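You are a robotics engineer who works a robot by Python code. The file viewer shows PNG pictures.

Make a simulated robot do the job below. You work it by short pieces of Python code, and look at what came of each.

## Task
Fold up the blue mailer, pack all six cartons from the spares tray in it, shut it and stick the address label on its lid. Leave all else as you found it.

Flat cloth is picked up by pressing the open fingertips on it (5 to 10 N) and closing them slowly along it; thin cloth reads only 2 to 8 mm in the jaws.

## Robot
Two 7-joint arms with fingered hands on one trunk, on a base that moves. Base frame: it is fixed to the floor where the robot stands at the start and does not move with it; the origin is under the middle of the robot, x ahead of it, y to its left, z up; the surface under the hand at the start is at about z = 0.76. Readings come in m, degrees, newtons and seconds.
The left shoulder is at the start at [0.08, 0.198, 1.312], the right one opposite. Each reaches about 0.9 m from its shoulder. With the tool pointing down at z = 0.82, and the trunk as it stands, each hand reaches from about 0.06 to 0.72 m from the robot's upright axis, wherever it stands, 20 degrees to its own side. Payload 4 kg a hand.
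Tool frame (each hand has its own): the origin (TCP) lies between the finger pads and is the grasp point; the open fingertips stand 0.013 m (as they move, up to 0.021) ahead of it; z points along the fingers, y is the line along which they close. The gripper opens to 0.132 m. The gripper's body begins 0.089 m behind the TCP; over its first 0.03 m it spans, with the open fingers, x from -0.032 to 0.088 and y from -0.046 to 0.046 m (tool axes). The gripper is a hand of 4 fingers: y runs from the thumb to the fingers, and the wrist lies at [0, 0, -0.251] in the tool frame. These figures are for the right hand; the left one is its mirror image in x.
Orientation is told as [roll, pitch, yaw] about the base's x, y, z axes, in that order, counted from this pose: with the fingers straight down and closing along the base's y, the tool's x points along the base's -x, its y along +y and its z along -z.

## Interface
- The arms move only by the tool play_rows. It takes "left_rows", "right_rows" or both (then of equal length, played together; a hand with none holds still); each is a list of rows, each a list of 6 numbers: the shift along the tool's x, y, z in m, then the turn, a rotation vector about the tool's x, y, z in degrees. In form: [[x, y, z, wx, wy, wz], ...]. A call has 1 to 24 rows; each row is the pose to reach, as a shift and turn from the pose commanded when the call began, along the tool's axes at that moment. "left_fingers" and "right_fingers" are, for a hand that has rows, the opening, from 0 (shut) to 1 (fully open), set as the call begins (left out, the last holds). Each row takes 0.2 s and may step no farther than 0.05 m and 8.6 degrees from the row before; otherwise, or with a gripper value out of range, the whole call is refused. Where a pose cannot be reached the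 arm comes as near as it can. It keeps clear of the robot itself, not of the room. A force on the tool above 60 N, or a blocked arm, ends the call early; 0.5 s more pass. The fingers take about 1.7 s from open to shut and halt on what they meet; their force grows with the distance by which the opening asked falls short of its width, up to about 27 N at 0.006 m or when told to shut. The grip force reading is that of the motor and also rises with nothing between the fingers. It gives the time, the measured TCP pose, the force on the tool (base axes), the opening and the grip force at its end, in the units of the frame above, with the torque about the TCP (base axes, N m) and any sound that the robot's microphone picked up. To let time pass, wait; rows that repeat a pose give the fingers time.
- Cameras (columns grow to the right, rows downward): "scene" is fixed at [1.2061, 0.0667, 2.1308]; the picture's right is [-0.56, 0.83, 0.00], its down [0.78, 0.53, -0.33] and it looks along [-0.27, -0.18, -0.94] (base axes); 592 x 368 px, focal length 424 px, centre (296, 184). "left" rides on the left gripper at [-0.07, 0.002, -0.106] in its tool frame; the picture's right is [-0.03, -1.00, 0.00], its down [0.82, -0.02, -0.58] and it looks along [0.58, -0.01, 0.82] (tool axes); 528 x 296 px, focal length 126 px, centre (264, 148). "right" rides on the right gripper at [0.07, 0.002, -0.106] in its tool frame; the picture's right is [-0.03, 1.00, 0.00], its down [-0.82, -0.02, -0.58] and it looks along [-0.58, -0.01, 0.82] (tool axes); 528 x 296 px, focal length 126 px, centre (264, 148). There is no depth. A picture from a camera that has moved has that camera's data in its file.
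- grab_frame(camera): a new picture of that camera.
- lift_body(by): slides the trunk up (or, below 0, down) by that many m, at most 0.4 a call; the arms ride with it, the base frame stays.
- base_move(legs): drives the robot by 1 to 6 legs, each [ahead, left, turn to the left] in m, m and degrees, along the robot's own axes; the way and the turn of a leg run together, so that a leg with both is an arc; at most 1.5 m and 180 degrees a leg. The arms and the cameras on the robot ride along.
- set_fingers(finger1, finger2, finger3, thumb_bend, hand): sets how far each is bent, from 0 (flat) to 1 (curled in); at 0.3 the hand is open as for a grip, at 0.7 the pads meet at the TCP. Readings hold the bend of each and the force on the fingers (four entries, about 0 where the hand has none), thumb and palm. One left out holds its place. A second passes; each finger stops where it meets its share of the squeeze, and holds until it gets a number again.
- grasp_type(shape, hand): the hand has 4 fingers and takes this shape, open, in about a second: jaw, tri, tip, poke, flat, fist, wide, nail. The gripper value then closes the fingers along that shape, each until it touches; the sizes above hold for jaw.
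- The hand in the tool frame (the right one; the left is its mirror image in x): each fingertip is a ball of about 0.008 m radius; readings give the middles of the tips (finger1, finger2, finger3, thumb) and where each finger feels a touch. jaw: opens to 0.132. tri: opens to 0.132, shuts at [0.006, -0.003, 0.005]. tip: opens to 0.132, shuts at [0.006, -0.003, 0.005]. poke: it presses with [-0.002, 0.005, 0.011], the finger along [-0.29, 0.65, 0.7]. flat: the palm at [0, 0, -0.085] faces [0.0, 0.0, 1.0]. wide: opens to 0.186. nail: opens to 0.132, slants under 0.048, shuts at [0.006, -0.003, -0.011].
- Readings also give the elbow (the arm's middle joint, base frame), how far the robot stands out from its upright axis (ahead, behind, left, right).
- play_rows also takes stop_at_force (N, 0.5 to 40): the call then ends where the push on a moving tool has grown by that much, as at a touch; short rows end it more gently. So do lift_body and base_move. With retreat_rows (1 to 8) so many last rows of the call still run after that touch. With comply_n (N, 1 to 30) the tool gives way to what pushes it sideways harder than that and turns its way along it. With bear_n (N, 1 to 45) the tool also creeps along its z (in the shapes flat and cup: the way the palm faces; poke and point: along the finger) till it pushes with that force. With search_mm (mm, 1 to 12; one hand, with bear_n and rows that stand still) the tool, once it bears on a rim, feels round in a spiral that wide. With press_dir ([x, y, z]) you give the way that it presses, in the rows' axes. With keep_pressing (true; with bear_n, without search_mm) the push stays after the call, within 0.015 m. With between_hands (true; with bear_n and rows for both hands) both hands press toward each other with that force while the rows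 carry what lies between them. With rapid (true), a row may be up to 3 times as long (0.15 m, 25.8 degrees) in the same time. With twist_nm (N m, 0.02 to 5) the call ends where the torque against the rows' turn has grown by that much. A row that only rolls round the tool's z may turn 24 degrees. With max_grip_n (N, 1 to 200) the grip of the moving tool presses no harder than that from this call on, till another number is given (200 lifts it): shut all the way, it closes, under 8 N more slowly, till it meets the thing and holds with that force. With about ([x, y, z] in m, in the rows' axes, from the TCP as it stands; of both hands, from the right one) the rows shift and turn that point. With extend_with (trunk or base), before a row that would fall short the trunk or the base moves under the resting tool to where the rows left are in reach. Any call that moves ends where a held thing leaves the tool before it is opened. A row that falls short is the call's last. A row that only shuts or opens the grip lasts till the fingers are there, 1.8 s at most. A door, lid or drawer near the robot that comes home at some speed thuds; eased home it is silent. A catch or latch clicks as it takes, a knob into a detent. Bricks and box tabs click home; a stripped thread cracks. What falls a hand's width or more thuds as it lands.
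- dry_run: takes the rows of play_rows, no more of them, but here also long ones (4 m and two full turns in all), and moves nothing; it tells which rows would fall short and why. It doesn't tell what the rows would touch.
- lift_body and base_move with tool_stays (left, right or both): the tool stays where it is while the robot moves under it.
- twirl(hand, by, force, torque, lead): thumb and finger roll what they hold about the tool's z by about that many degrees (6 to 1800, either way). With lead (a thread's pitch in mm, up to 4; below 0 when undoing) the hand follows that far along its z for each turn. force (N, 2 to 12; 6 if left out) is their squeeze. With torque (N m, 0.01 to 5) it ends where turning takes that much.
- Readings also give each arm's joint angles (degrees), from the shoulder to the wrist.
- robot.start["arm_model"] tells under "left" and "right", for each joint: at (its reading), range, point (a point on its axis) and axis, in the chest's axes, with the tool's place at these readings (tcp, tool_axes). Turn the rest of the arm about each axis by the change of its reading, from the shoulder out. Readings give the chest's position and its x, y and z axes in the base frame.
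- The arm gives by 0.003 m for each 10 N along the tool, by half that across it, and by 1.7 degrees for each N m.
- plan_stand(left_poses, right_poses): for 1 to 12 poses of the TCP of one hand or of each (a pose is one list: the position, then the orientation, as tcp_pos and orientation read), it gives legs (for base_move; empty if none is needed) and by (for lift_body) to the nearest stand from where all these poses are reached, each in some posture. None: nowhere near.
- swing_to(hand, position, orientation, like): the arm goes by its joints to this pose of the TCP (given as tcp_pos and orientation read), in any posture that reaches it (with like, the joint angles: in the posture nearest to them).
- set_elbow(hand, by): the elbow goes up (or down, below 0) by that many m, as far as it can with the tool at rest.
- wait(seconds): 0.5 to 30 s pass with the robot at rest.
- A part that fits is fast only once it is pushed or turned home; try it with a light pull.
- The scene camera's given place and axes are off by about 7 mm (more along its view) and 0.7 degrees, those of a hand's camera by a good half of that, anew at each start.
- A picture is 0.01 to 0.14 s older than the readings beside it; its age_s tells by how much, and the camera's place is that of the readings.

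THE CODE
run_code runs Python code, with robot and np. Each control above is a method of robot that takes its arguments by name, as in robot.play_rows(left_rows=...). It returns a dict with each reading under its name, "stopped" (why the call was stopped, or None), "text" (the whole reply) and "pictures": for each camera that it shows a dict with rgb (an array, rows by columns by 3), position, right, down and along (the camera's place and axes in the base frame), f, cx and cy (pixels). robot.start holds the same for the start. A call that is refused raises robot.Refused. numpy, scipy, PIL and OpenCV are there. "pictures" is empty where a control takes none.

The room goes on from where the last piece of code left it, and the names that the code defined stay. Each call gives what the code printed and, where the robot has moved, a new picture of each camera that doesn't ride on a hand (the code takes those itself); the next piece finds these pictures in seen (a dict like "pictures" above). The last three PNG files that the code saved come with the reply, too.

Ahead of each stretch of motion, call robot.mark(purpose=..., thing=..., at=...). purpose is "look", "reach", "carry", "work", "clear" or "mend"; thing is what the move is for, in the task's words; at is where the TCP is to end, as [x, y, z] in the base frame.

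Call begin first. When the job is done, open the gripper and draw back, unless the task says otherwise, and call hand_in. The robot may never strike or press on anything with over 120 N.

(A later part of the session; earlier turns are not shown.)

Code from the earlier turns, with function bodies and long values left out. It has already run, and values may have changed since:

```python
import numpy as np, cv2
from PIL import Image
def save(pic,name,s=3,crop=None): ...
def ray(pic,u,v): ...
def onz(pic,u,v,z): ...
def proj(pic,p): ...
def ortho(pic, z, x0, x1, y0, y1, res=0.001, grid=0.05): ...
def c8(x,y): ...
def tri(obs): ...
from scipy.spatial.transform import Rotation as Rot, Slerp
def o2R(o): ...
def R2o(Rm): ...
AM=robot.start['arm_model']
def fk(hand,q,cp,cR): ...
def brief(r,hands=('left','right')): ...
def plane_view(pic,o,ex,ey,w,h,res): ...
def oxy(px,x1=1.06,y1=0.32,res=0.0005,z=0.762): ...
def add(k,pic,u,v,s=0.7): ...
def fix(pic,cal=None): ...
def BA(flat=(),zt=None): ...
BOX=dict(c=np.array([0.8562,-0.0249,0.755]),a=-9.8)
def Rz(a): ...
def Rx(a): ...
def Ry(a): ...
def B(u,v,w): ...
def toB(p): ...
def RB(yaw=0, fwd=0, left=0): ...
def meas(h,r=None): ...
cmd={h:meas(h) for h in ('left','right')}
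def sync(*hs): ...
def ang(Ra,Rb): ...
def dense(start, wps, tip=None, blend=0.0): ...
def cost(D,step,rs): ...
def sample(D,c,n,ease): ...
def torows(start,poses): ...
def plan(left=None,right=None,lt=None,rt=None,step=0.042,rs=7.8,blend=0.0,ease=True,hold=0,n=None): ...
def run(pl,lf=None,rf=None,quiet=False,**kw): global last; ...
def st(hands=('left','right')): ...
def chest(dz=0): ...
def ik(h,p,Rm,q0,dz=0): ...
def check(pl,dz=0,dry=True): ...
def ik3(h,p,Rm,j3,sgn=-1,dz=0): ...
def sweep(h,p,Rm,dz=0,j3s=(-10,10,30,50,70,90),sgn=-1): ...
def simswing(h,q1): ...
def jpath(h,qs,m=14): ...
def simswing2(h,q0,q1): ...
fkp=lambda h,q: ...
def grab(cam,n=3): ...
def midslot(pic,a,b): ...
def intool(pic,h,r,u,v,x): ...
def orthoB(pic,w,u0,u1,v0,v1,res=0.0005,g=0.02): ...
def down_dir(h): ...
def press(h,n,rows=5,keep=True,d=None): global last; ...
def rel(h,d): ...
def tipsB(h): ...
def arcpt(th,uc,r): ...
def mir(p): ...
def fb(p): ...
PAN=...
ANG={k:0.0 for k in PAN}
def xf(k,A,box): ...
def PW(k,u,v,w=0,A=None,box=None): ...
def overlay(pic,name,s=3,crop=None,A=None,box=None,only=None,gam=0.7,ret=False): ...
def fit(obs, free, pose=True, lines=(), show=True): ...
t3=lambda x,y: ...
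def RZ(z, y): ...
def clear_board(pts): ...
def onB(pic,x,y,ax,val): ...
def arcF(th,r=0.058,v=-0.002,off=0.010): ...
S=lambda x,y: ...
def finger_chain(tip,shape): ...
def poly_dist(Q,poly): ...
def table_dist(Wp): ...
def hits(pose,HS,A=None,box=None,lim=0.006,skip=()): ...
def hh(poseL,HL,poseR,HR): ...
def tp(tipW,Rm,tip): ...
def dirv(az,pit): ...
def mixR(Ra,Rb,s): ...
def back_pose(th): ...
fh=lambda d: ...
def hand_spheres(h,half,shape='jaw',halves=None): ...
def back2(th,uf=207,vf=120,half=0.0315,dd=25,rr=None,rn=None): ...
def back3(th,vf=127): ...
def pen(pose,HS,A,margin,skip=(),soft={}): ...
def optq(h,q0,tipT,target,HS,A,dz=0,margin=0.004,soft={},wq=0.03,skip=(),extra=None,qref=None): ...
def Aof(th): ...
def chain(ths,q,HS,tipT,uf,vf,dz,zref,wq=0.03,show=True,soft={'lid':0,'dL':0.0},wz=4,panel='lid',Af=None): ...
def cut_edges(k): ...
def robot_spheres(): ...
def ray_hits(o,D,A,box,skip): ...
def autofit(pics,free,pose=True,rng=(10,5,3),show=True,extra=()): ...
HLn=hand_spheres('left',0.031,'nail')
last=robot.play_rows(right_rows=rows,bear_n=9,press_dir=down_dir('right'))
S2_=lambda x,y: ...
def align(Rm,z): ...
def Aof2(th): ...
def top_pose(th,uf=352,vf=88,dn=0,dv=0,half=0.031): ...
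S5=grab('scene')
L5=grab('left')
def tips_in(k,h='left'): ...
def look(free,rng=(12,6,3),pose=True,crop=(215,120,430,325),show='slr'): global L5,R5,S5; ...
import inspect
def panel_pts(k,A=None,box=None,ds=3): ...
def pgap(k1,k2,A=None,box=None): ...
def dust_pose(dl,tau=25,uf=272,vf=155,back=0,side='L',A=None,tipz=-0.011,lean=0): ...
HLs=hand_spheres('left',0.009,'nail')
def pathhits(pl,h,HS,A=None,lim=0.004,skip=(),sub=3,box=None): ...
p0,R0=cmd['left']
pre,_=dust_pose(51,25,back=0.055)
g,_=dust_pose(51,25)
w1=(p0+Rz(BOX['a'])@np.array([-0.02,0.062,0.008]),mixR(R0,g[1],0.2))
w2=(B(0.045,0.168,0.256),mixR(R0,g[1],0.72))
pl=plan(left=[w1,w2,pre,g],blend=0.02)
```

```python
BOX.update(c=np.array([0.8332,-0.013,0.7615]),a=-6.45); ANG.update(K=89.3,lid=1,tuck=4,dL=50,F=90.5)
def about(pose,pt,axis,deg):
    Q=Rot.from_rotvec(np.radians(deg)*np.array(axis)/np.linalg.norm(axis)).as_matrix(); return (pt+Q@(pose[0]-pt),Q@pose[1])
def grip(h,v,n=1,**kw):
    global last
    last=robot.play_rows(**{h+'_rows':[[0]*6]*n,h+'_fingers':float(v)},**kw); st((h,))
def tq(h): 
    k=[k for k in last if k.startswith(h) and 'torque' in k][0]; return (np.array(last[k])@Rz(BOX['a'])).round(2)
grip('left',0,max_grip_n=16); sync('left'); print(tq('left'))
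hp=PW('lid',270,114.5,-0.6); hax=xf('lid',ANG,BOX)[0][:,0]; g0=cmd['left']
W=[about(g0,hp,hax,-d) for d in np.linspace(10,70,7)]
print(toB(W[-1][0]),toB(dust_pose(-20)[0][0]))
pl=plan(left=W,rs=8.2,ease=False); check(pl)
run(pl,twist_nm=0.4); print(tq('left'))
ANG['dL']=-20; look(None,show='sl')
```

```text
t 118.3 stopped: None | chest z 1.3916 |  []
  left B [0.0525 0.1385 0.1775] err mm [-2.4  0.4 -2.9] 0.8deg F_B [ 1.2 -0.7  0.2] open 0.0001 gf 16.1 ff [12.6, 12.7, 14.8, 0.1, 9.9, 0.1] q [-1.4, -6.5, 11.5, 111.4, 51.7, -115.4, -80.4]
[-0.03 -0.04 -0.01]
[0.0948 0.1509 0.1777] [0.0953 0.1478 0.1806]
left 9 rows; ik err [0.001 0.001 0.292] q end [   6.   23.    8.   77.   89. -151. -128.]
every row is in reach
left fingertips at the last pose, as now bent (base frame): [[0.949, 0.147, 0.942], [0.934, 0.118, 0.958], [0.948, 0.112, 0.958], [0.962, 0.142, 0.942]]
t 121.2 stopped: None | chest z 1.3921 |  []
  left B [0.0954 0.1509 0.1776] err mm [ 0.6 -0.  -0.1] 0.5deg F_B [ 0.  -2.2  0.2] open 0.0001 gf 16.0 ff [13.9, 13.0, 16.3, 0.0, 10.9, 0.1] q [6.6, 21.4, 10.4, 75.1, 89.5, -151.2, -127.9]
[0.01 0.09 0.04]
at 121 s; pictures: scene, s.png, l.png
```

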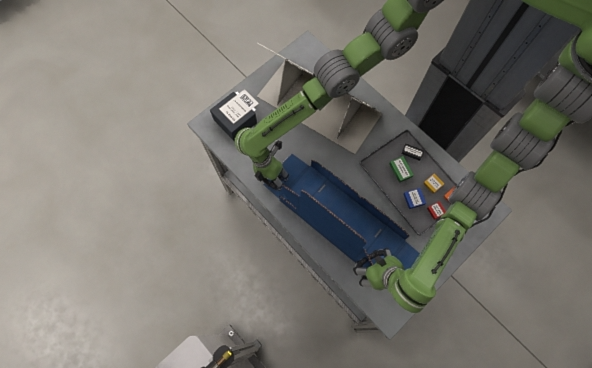

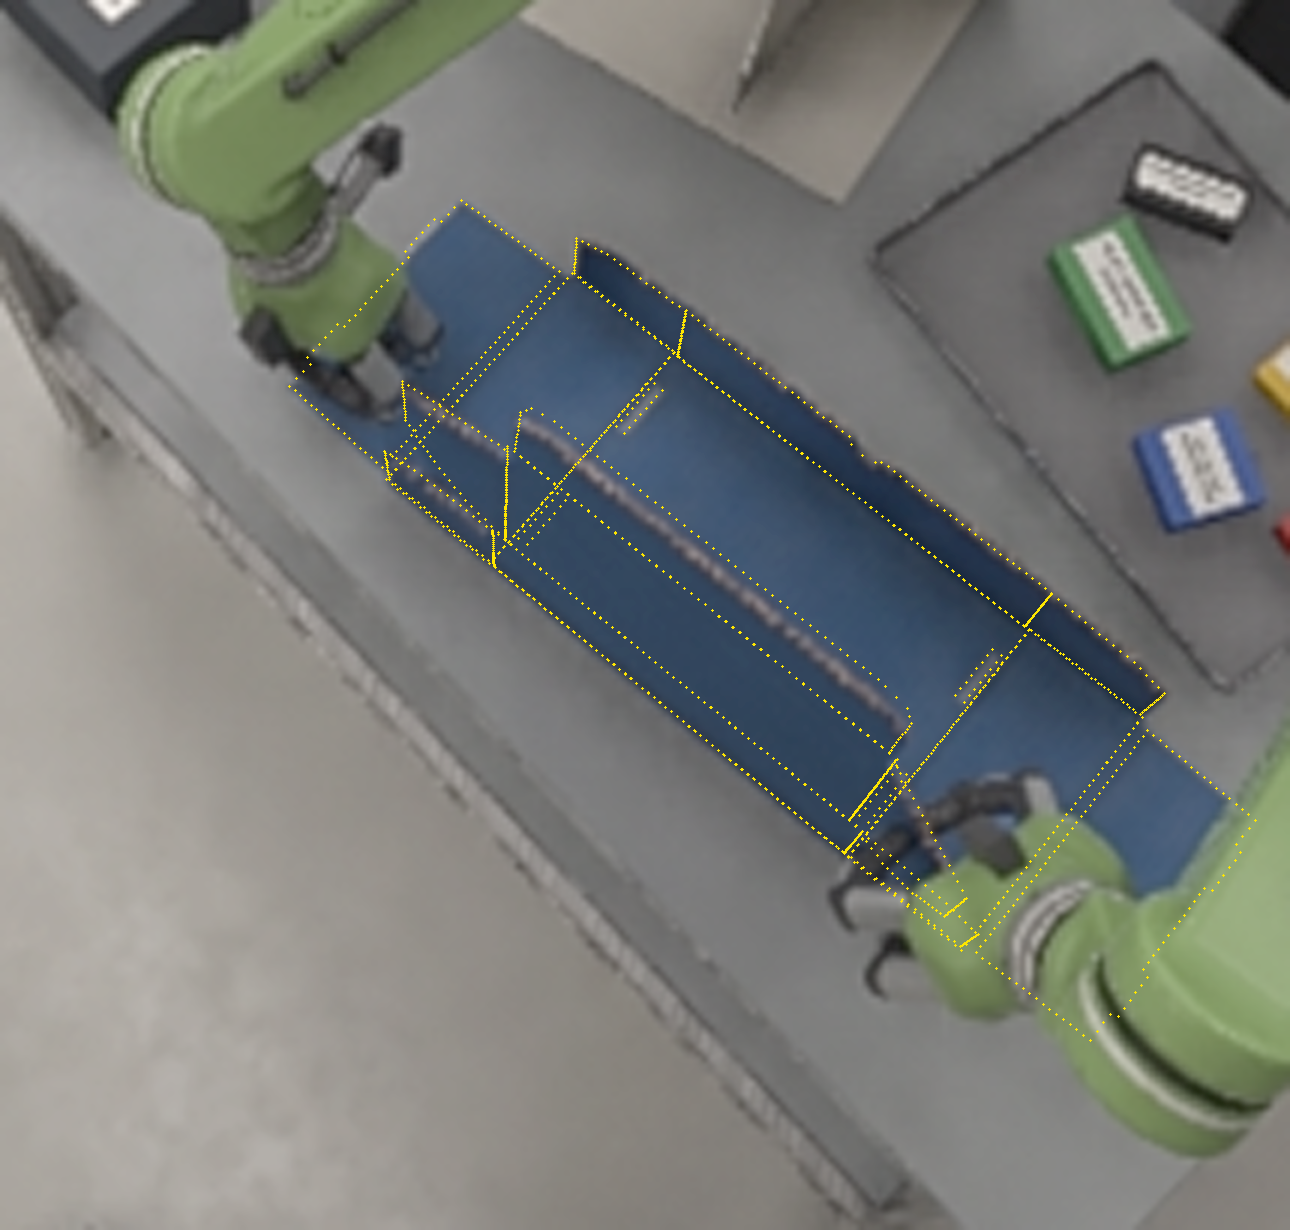

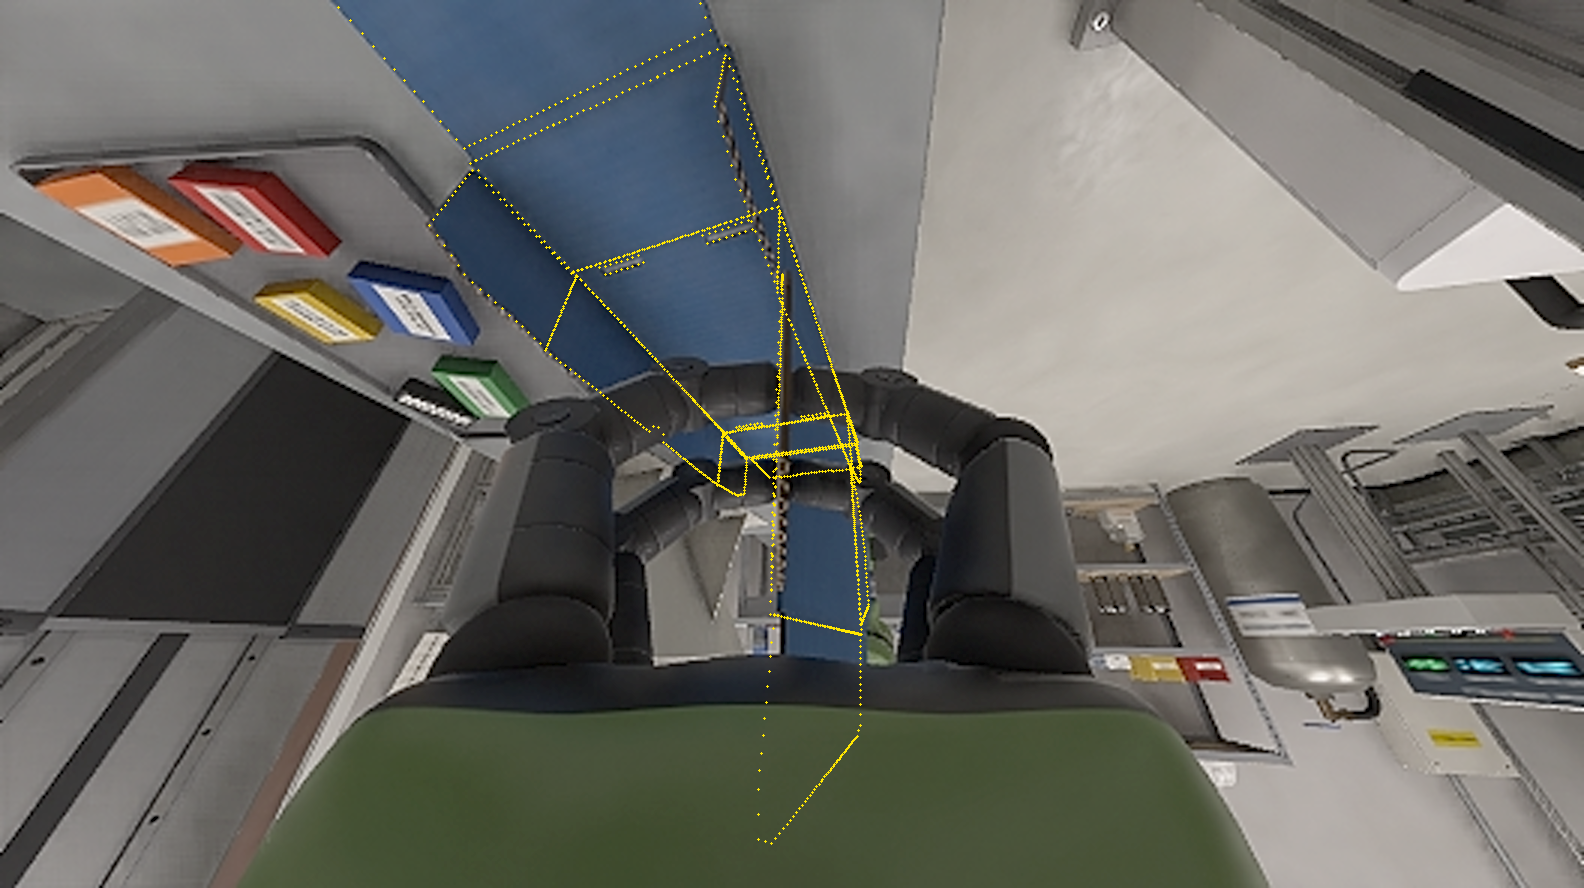

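```python
W=[about(g0,hp,hax,-d) for d in (78,86,93,98,98,93,85,77,69,62,58)]
pl={'left':W}; check(pl)
run(pl); print(tq('left'))
grip('left',0.345,max_grip_n=200)
ANG['dL']=-7; look(None,show='sl')
```

```text
left 11 rows; ik err [0.002 0.001 0.305] q end [   7.   16.   11.   83.   85. -145. -122.]
every row is in reach
left fingertips at the last pose, as now bent (base frame): [[0.937, 0.15, 0.942], [0.929, 0.119, 0.958], [0.943, 0.115, 0.957], [0.95, 0.147, 0.943]]
t 123.8 stopped: None | chest z 1.3869 |  []
  left B [0.0877 0.1518 0.1785] err mm [ 0.8 -0.9  0.8] 0.2deg F_B [-0.1 -3.1 -0.5] open 0.0001 gf 16.1 ff [13.7, 14.3, 16.8, 0.0, 11.2, 0.0] q [7.5, 14.4, 14.1, 81.8, 86.6, -146.5, -120.2]
[-0.1   0.05  0.01]
t 125.1 stopped: None | chest z 1.387 |  []
  left B [0.0878 0.1539 0.1795] err mm [0.8 1.3 1.8] 0.3deg F_B [0.2 0.2 0.7] open 0.0478 gf 0.0 ff [0.0, 0.0, 0.0, 0.0, 0.0, 0.0] q [7.5, 14.4, 14.1, 81.6, 86.7, -146.8, -120.2]
at 125 s; pictures: scene, s.png, l.png
```

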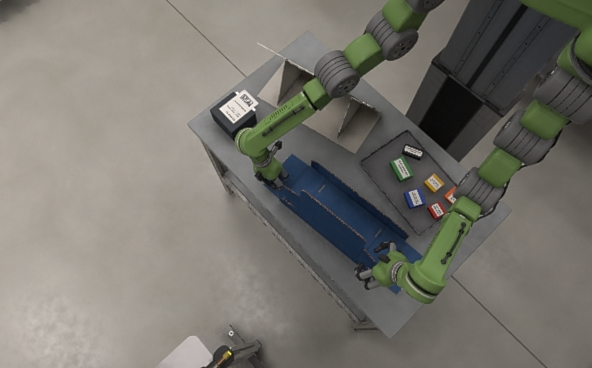

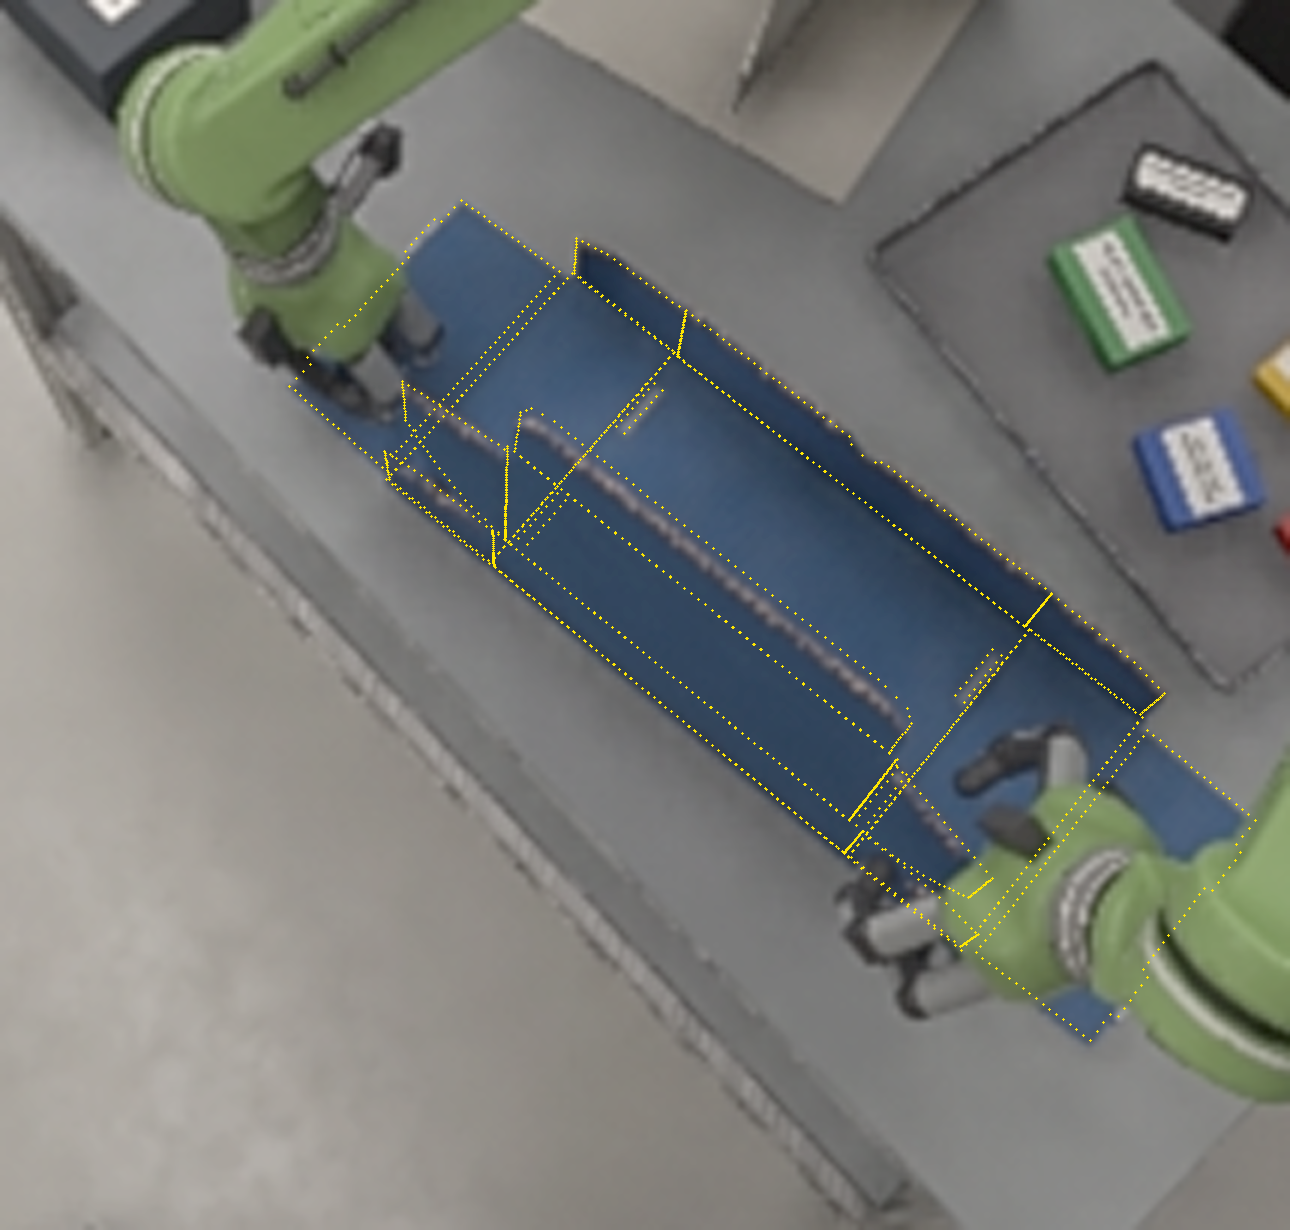

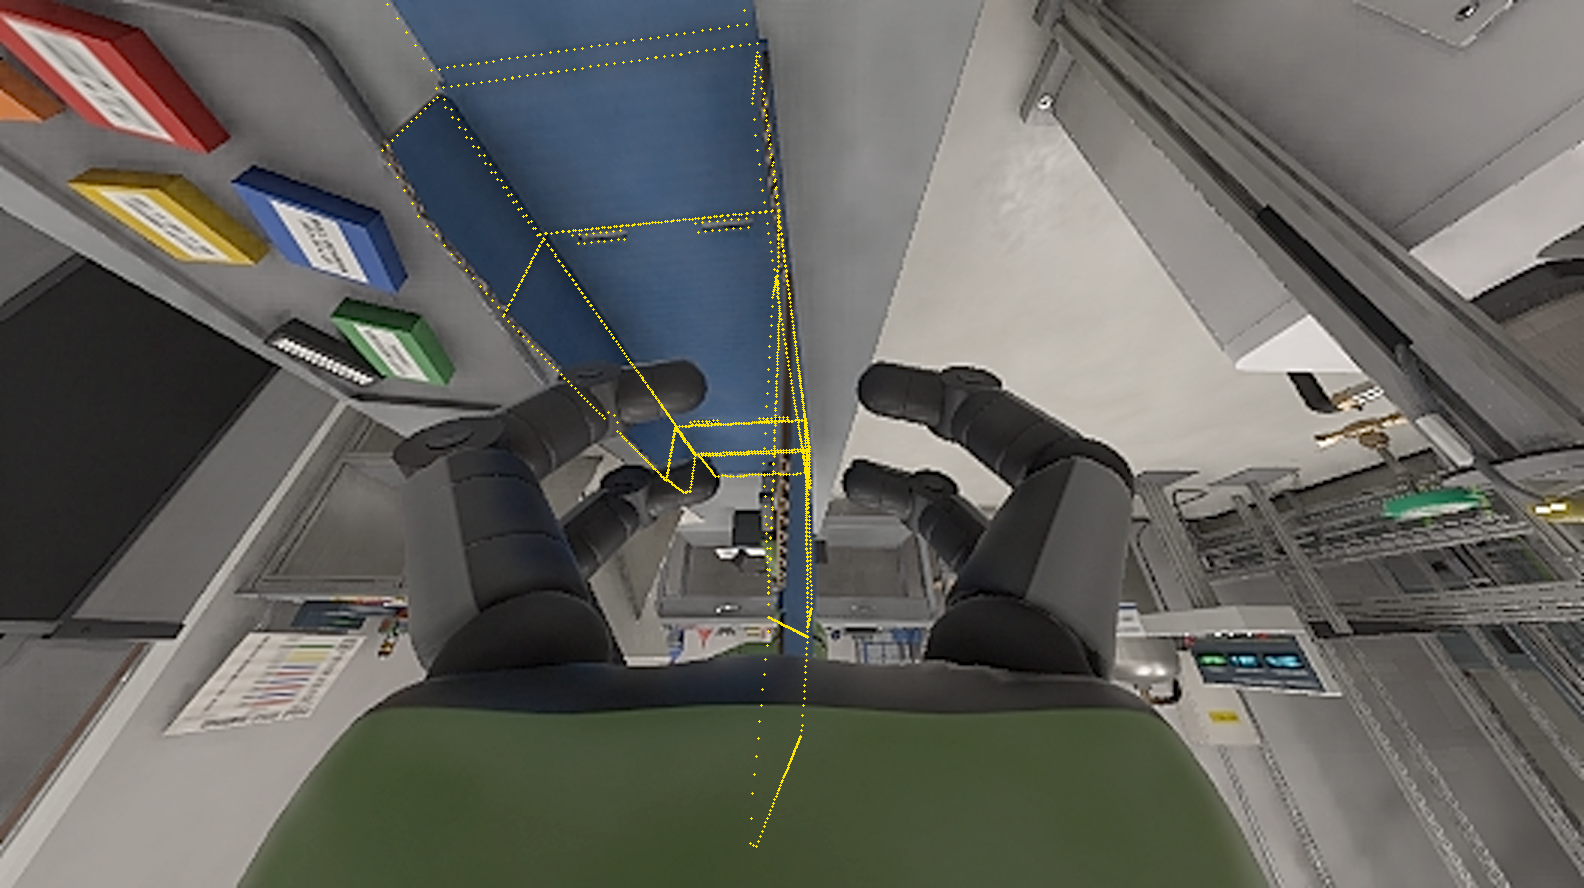

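```python
ANG.update(K=88.5,lid=0,tuck=4,dL=-7)
st(); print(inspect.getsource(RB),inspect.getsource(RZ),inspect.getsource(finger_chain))
for lean in (0,15,30):
    zz=np.array([0,np.sin(np.radians(lean)),-np.cos(np.radians(lean))])
    for yd in (-1,1):
        Rm=RZ(zz,[yd,0,0]); print('lean',lean,'y',yd,'cam',(Rm[:,0]@Rz(BOX['a'])).round(2)); sweep('right',B(-0.0825,-0.045,0.045),Rm,j3s=(10,30,50,70))
print('ears')
for tilt in (55,65):
  zz=np.array([0,-np.sin(np.radians(tilt)),-np.cos(np.radians(tilt))])
  for yd in (-1,1):
    Rm=RZ(zz,[yd,0,0]); print('tilt',tilt,'y',yd,'cam',(-Rm[:,0]@Rz(BOX['a'])).round(2)); sweep('left',B(0,0.175,0.035),Rm,j3s=(10,30,50))
```

```text
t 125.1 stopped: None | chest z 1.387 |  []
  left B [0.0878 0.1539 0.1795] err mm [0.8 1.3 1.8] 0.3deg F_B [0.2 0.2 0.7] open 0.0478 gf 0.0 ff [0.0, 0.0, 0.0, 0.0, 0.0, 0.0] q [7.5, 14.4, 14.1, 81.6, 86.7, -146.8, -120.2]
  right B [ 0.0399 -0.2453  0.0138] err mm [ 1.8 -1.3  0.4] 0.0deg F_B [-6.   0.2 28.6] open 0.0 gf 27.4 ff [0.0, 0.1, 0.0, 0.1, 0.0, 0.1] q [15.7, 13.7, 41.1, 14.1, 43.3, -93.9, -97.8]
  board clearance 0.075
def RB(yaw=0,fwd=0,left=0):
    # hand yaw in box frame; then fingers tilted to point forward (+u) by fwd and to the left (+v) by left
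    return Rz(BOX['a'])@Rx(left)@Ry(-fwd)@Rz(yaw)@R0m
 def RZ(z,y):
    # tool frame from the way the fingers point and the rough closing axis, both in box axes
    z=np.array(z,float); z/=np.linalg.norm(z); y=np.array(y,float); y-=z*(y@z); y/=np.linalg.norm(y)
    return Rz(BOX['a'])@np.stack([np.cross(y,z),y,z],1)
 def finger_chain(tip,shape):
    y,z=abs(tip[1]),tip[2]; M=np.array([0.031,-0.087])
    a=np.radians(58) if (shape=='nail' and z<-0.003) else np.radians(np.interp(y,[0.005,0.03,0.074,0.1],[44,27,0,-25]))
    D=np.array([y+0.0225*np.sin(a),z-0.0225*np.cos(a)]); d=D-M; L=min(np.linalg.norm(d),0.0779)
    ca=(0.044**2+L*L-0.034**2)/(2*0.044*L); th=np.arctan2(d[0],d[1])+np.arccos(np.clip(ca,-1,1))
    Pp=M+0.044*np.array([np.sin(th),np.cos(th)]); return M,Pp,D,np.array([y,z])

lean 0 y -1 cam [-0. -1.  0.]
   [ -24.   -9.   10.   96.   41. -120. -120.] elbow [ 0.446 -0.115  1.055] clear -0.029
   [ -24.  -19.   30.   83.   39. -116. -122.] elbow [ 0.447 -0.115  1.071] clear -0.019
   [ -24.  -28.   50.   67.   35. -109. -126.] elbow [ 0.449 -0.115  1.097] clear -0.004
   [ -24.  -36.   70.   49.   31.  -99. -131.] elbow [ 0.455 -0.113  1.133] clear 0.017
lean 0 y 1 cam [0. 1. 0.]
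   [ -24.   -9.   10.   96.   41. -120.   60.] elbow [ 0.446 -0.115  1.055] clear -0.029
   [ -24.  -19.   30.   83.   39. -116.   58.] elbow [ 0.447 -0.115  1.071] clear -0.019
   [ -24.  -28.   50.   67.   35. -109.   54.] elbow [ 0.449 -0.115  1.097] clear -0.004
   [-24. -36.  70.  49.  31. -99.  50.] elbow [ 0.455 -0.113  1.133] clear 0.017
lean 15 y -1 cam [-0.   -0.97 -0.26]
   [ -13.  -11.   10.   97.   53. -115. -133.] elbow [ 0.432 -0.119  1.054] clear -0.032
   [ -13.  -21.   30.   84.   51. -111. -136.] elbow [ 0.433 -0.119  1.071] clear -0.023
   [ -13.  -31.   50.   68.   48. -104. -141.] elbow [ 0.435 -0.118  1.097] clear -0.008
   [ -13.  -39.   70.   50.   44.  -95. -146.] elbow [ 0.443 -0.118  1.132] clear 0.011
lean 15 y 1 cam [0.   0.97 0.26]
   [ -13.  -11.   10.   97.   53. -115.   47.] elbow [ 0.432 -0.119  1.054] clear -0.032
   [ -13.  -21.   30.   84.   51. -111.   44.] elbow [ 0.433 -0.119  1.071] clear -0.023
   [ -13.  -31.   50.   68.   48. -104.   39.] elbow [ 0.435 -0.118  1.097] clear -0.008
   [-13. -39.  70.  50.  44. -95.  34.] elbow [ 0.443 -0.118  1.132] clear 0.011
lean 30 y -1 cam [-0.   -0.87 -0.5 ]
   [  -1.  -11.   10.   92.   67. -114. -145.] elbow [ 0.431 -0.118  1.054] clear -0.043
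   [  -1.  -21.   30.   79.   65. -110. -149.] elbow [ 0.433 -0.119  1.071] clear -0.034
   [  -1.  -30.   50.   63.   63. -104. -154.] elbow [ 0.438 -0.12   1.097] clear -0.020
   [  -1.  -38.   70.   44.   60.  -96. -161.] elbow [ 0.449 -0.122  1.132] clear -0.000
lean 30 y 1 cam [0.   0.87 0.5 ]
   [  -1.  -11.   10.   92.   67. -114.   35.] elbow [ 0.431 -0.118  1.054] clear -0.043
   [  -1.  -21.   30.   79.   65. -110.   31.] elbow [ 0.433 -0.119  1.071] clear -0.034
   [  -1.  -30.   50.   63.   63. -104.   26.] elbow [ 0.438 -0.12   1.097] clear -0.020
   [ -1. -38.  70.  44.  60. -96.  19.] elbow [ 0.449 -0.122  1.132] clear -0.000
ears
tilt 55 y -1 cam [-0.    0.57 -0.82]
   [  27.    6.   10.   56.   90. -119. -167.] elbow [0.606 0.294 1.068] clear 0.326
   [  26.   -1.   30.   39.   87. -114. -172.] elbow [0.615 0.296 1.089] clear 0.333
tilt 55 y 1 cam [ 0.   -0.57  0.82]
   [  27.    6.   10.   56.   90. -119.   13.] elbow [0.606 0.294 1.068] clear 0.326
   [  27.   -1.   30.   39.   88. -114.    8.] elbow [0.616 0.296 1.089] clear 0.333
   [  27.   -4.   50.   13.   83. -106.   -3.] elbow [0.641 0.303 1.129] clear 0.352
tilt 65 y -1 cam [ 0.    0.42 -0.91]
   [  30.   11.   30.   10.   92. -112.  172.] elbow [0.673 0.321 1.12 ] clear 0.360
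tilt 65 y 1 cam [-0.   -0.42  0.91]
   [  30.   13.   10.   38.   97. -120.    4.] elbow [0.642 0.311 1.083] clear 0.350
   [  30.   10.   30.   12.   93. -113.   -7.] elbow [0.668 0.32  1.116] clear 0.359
at 125 s; pictures: none, as the robot has not moved
```

```python
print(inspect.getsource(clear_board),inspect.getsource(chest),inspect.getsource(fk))
import copy
def clr(h,p,Rm,dz=0,sh=(0,0),j3s=(20,45,70)):
    out=[]; d=np.array([sh[0],sh[1],0.])
    for j3 in j3s:
        q,c=ik3(h,p-d,Rm,j3,-1,dz); pts=fk(h,q,*chest(dz))[0]+d
        out.append('%.3f'%clear_board(pts) if c<1 else '  -- ')
    return ' '.join(out)
cases={'front wall v-45':(B(-0.0825,-0.045,0.045),RZ([0,0,-1],[1,0,0])),'front wall v-20 lean-15':(B(-0.0825,-0.02,0.05),RZ([0,-0.26,-1],[1,0,0])),'base v-85':(B(0.02,-0.085,0.013),RB(0,0,12)),'right wall':(B(0,-0.123,0.04),RB(0,0,0)),
'right ears':(B(0,-0.175,0.035),RZ([0,0.82,-0.57],[-1,0,0])),'right ears end':(B(0,-0.09,0.035),RZ([0,0.82,-0.57],[-1,0,0])),'right flap':(B(0,-0.27,0.012),RB(0,0,35)),'right C down':(B(0,-0.105,0.08),RB(0,0,0))}
for k,(p,Rm) in cases.items(): print('%-24s'%k,'| now',clr('right',p,Rm),'| up',clr('right',p,Rm,0.043),'| up,left15',clr('right',p,Rm,0.043,(0.03,0.147)),'| up,back10',clr('right',p,Rm,0.043,(-0.1,0.02)))
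```

```text
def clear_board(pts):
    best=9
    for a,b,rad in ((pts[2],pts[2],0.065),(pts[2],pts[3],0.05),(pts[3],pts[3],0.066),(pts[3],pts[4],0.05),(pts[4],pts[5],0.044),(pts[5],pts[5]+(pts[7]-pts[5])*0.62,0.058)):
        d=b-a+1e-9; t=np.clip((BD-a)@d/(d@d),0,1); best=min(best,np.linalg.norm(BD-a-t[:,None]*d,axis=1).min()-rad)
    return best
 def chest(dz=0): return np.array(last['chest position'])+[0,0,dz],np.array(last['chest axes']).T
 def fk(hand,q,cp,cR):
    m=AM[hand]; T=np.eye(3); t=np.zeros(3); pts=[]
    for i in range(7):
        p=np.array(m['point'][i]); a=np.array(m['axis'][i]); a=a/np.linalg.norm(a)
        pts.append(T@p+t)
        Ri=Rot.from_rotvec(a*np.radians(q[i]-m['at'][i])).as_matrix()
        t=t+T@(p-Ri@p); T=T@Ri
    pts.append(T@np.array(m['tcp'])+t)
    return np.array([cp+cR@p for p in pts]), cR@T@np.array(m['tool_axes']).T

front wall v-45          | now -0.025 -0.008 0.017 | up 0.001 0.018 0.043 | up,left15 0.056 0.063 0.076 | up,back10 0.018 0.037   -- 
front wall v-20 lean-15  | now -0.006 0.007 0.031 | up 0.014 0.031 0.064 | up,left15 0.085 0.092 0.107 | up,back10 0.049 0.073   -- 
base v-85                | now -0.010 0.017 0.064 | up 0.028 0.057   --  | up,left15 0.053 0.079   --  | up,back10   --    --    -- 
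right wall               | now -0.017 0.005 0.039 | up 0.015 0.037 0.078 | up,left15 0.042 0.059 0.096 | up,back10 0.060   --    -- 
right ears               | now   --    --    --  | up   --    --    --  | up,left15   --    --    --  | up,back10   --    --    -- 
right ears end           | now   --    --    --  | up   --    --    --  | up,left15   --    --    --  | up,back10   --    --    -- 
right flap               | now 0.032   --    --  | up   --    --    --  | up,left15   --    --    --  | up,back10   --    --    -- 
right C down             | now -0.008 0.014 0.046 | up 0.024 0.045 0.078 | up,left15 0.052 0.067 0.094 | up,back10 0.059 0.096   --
at 125 s; pictures: none, as the robot has not moved
```

```python
sync('left')
def earR(side,tilt):
    s=1 if side=='L' else -1
    return RZ([0,-s*np.sin(np.radians(tilt)),-np.cos(np.radians(tilt))],[-1,0,0])
p0,R0=cmd['left']; Re=earR('L',45)
w1=(B(0.085,0.215,0.178),mixR(R0,Re,0.3)); w2=(B(0.035,0.238,0.125),mixR(R0,Re,0.8))
pl=plan(left=[w1,w2],blend=0.025); check(pl); print(pathhits(pl,'left',HLn,lim=0.01))
robot.mark(purpose='reach',thing='left ears of the blue mailer',at=w2[0].tolist())
run(pl)
last=robot.grasp_type(shape='wide',hand='left'); st(('left',))
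def tipsT(h):
    p,Rm=meas(h); k=[k for k in last if k.startswith(h) and 'tips' in k][0]; return ((np.array(last[k])-p)@Rm).round(4)
print(tipsT('left'))
```

```text
left 5 rows; ik err [0.001 0.001 0.315] q end [  27.   10.    8.   79.   97. -144. -137.]
every row is in reach
left fingertips at the last pose, as now bent (base frame): [[0.867, 0.242, 0.882], [0.863, 0.215, 0.906], [0.923, 0.208, 0.906], [0.927, 0.235, 0.882]]
{'dL/f3.tip': (9.1, 1)}
t 126.7 stopped: None | chest z 1.3875 |  []
  left B [0.0334 0.2357 0.1243] err mm [-1.6 -2.3 -0.7] 0.5deg F_B [-0.6 -0.1  0. ] open 0.0432 gf 0.0 ff [0.0, 0.1, 0.0, 0.0, 0.0, 0.0] q [27.4, 8.8, 9.2, 79.2, 96.5, -143.4, -136.7]
t 127.6 stopped: None | chest z 1.3874 |  []
  left B [0.0336 0.2359 0.1248] err mm [-1.4 -2.1 -0.2] 0.4deg F_B [ 0.1 -0.6 -0.7] open 0.1844 gf 0.1 ff [0.0, 0.1, 0.0, 0.0, 0.1, 0.0] q [27.4, 8.8, 9.2, 79.2, 96.7, -143.4, -136.7]
[[-0.4142  0.8903  0.8284]
 [-0.4186  0.8548  0.8246]
 [-0.2678  0.8287  0.9573]
 [-0.2652  0.8657  0.9584]]
at 128 s; pictures: scene
```

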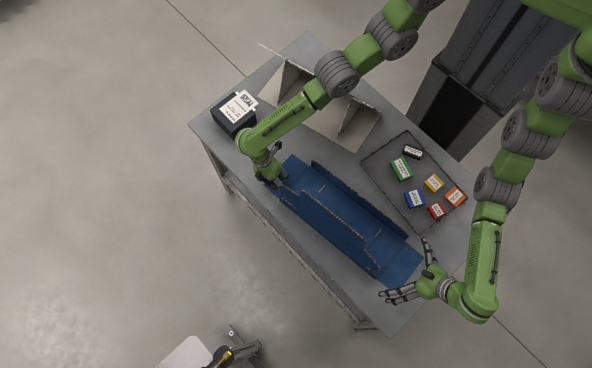

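```python
def tipsT(h):
    k=[k for k in last if k.startswith(h) and 'tips' in k][0]; return np.array(last[k])
print(tipsT('left'))
def handW(h,half,z):
    C=[];Rr=[];N=[]; sx=1 if h=='right' else -1
    for i,(x,s) in enumerate(((0.018*sx,1),(-0.018*sx,1),(-0.018*sx,-1),(0.018*sx,-1))):
        ch=finger_chain((0,half,z),'jaw'); rad=(0.014,0.0125,0.0098,0.0085)
        for j in range(3):
            for t in np.linspace(0,1,5)[(j>0):]:
                q=ch[j]*(1-t)+ch[j+1]*t; C.append([x,s*q[0],q[1]]); Rr.append(rad[j]*(1-t)+rad[j+1]*t); N.append('f%d.%s'%(i+1,'tip' if (j==2 and t>0.7) else 'pmd'[j]))
    C0,R0_,N0=hand_spheres(h,0.03); m=np.array([n[0]!='f' for n in N0])
    return np.vstack([C,C0[m]]),np.r_[Rr,R0_[m]],np.r_[N,N0[m]]
look(['K','F'],show='')
print(finger_chain((0,0.101,-0.013),'jaw'))
def drawhand(im,pic,pose,HS,s,off=(0,0),col=(255,60,60)):
    for c,r,n in zip(*HS):
        if n[0]!='f': continue
        w=pose[0]+pose[1]@c; d=(w-pic['position'])@pic['along']
        if d>0.01: x,y=(proj(pic,w)-off)*s; cv2.circle(im,(int(x),int(y)),int(pic['f']*r/d*s),col,1)
HW=handW('left',0.101,-0.013)
im=overlay(L5,None,3,ret=True); drawhand(im,L5,meas('left'),HW,3); Image.fromarray(im).save('l.png')
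im=overlay(S5,None,8,(340,210,480,330),ret=True); drawhand(im,S5,meas('left'),HW,8,(340,210)); Image.fromarray(im).save('s.png')
```

```text
[[-0.0177  0.101  -0.0122]
 [ 0.0182  0.1022 -0.0121]
 [ 0.018  -0.1004 -0.0126]
 [-0.019  -0.0983 -0.0118]]
box [ 0.8351 -0.0114  0.7615] -6.59 K=89.7(0.2) F=92.3(0.3) n 297 med res 0.25
(array([ 0.031, -0.087]), array([ 0.0652, -0.0593]), array([ 0.0915, -0.0334]), array([ 0.101, -0.013]))
at 128 s; pictures: l.png, s.png
```

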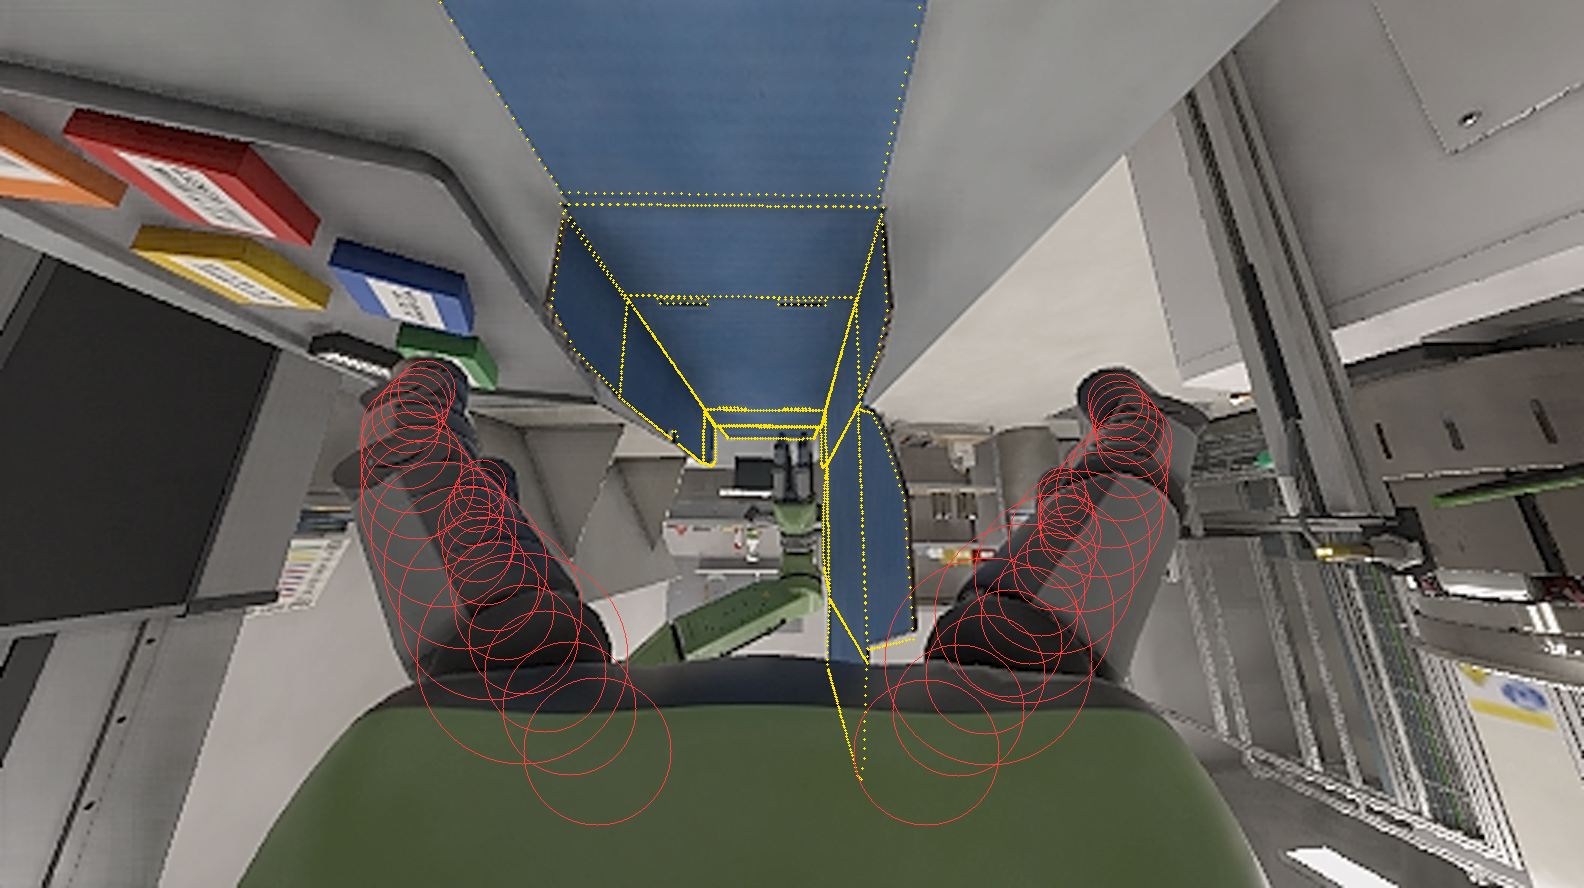

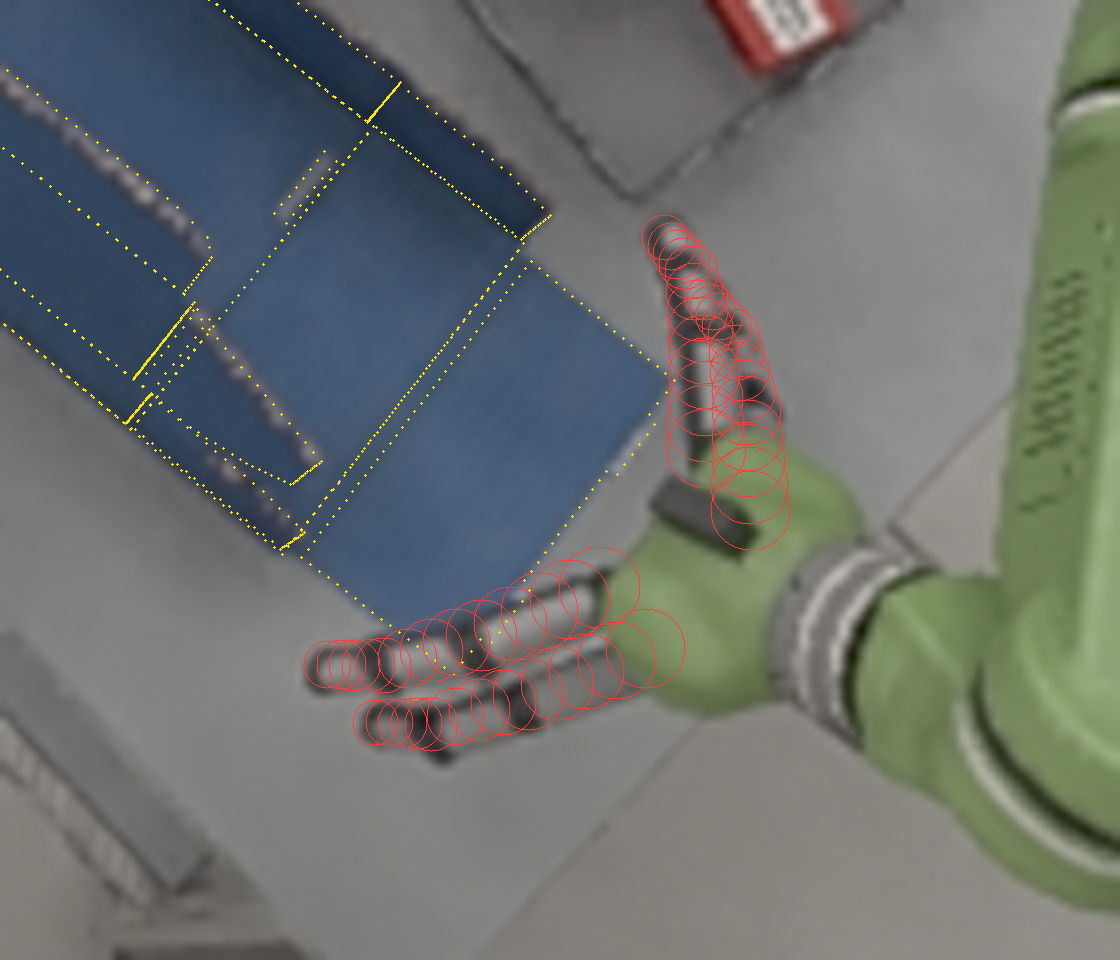

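```python
BOX.update(c=np.array([0.8340,-0.0122,0.7615]),a=-6.5); ANG.update(K=89,F=91.3,lid=0)
def pdist(pose,HS,k,A,box=None):
    Wp=pose[0]+HS[0]@pose[1].T; Rk,t=xf(k,A,box or BOX); d=poly_dist((Wp-t)@Rk,PAN[k][2])-HS[1]; i=d.argmin(); return d[i],HS[2][i],(((Wp[i]-t)@Rk)*1000).round(0)
def push_angle(pose,HS,k,A,th0=0,thmax=170):
    A=dict(A); th=th0; c=None
    while th<thmax:
        A[k]=th; d,n,loc=pdist(pose,HS,k,A)
        if d>=0: break
        c=(n,loc); th+=1
    return th,c
def ear_pose(side,vt,wt,z,tilt=45,du=0):
    s=1 if side=='L' else -1; return tp(B(du,s*vt,wt),earR(side,tilt),[0.018*s,0,z])
zw=lambda half:np.interp(half,[0.008,0.074,0.101],[0.005,0.005,-0.012])
thF=thK=0
for half,vt in ((0.101,0.182),(0.09,0.180),(0.075,0.178),(0.06,0.174),(0.045,0.166),(0.031,0.154),(0.031,0.14),(0.031,0.125),(0.031,0.11),(0.031,0.095),(0.031,0.086)):
    ps=ear_pose('L',vt,0.043,zw(half)); HS=handW('left',half,zw(half))
    thF,cF=push_angle(ps,HS,'eFL',ANG,thF); thK,cK=push_angle(ps,HS,'eKL',ANG,thK)
    print(half,vt,toB(ps[0]),thF,cF,thK,fh(hits(ps,HS,dict(ANG,eFL=thF,eKL=thK),lim=0.008,skip=('eFL','eKL'))), round(pdist(ps,HS,'eFL',dict(ANG,eFL=thF))[0]*1000,1))
```

```text
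0.101 0.182 [0.     0.1862 0.0218] 7 (np.str_('f2.m'), array([-148.,  206.,   -7.])) 9 {} 0.5
0.09 0.18 [-0.      0.1891  0.0267] 11 (np.str_('f2.m'), array([-145.,  199.,  -12.])) 12 {} 1.2
0.075 0.178 [-0.      0.1938  0.0334] 18 (np.str_('f2.tip'), array([-125.,  177.,  -11.])) 19 {} 0.7
0.06 0.174 [0.     0.1903 0.0338] 34 (np.str_('f2.tip'), array([-125.,  177.,  -11.])) 35 {} 0.5
0.045 0.166 [-0.      0.1823  0.0338] 51 (np.str_('f2.tip'), array([-125.,  178.,  -10.])) 53 {} 0.1
0.031 0.154 [0.     0.1703 0.0338] 69 (np.str_('f2.tip'), array([-126.,  181.,  -10.])) 70 {} 0.2
0.031 0.14 [-0.      0.1563  0.0338] 84 (np.str_('f2.tip'), array([-126.,  174.,  -11.])) 84 {} 0.7
0.031 0.125 [0.     0.1413 0.0338] 101 (np.str_('f2.tip'), array([-126.,  171.,  -11.])) 101 {} 0.4
0.031 0.11 [-0.      0.1263  0.0338] 118 (np.str_('f2.tip'), array([-126.,  173.,  -11.])) 117 {} 0.8
0.031 0.095 [0.     0.1113 0.0338] 131 (np.str_('f2.tip'), array([-126.,  179.,  -10.])) 130 {} 0.4
0.031 0.086 [-0.      0.1023  0.0338] 138 (np.str_('f2.tip'), array([-126.,  184.,  -11.])) 136 {} 1.0
at 128 s; pictures: none, as the robot has not moved
```

```python
sync('left')
s0=ear_pose('L',0.19,0.043,-0.012); sA=ear_pose('L',0.222,0.06,-0.012)
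pl=plan(left=[sA,s0],blend=0.015); check(pl); print(pathhits(pl,'left',HW,lim=0.004))
robot.mark(purpose='reach',thing='left ears of the blue mailer',at=s0[0].tolist())
run(pl)
look(None,show='l')
print(toB(meas('left')[0]+tipsT('left')@meas('left')[1].T))
```

```text
left 5 rows; ik err [0.003 0.001 0.319] q end [  25.   10.   -2.   70.   81. -117. -164.]
every row is in reach
left fingertips at the last pose, as now bent (base frame): [[0.759, 0.214, 0.779], [0.755, 0.189, 0.804], [0.956, 0.166, 0.804], [0.957, 0.192, 0.778]]
{'eKL/f3.d': (-0.4, 4), 'eFL/f2.m': (-0.2, 4), 'eFL/f2.d': (1.7, 4), 'eKL/f3.m': (-1.8, 4)}
t 129.1 stopped: None | chest z 1.3874 |  []
  left B [-0.0004  0.1941  0.0208] err mm [-0.4 -0.1 -1. ] 0.2deg F_B [-1.3  1.6  0.7] open 0.1855 gf 0.0 ff [0.1, 0.6, 0.7, 0.1, 0.0, 0.0] q [25.3, 9.8, -2.5, 70.4, 80.6, -116.9, -163.7]
[[-0.1014  0.2154  0.0171]
 [-0.1032  0.1907  0.0425]
 [ 0.1021  0.1903  0.0428]
 [ 0.1005  0.2178  0.0166]]
at 129 s; pictures: scene, l.png
```

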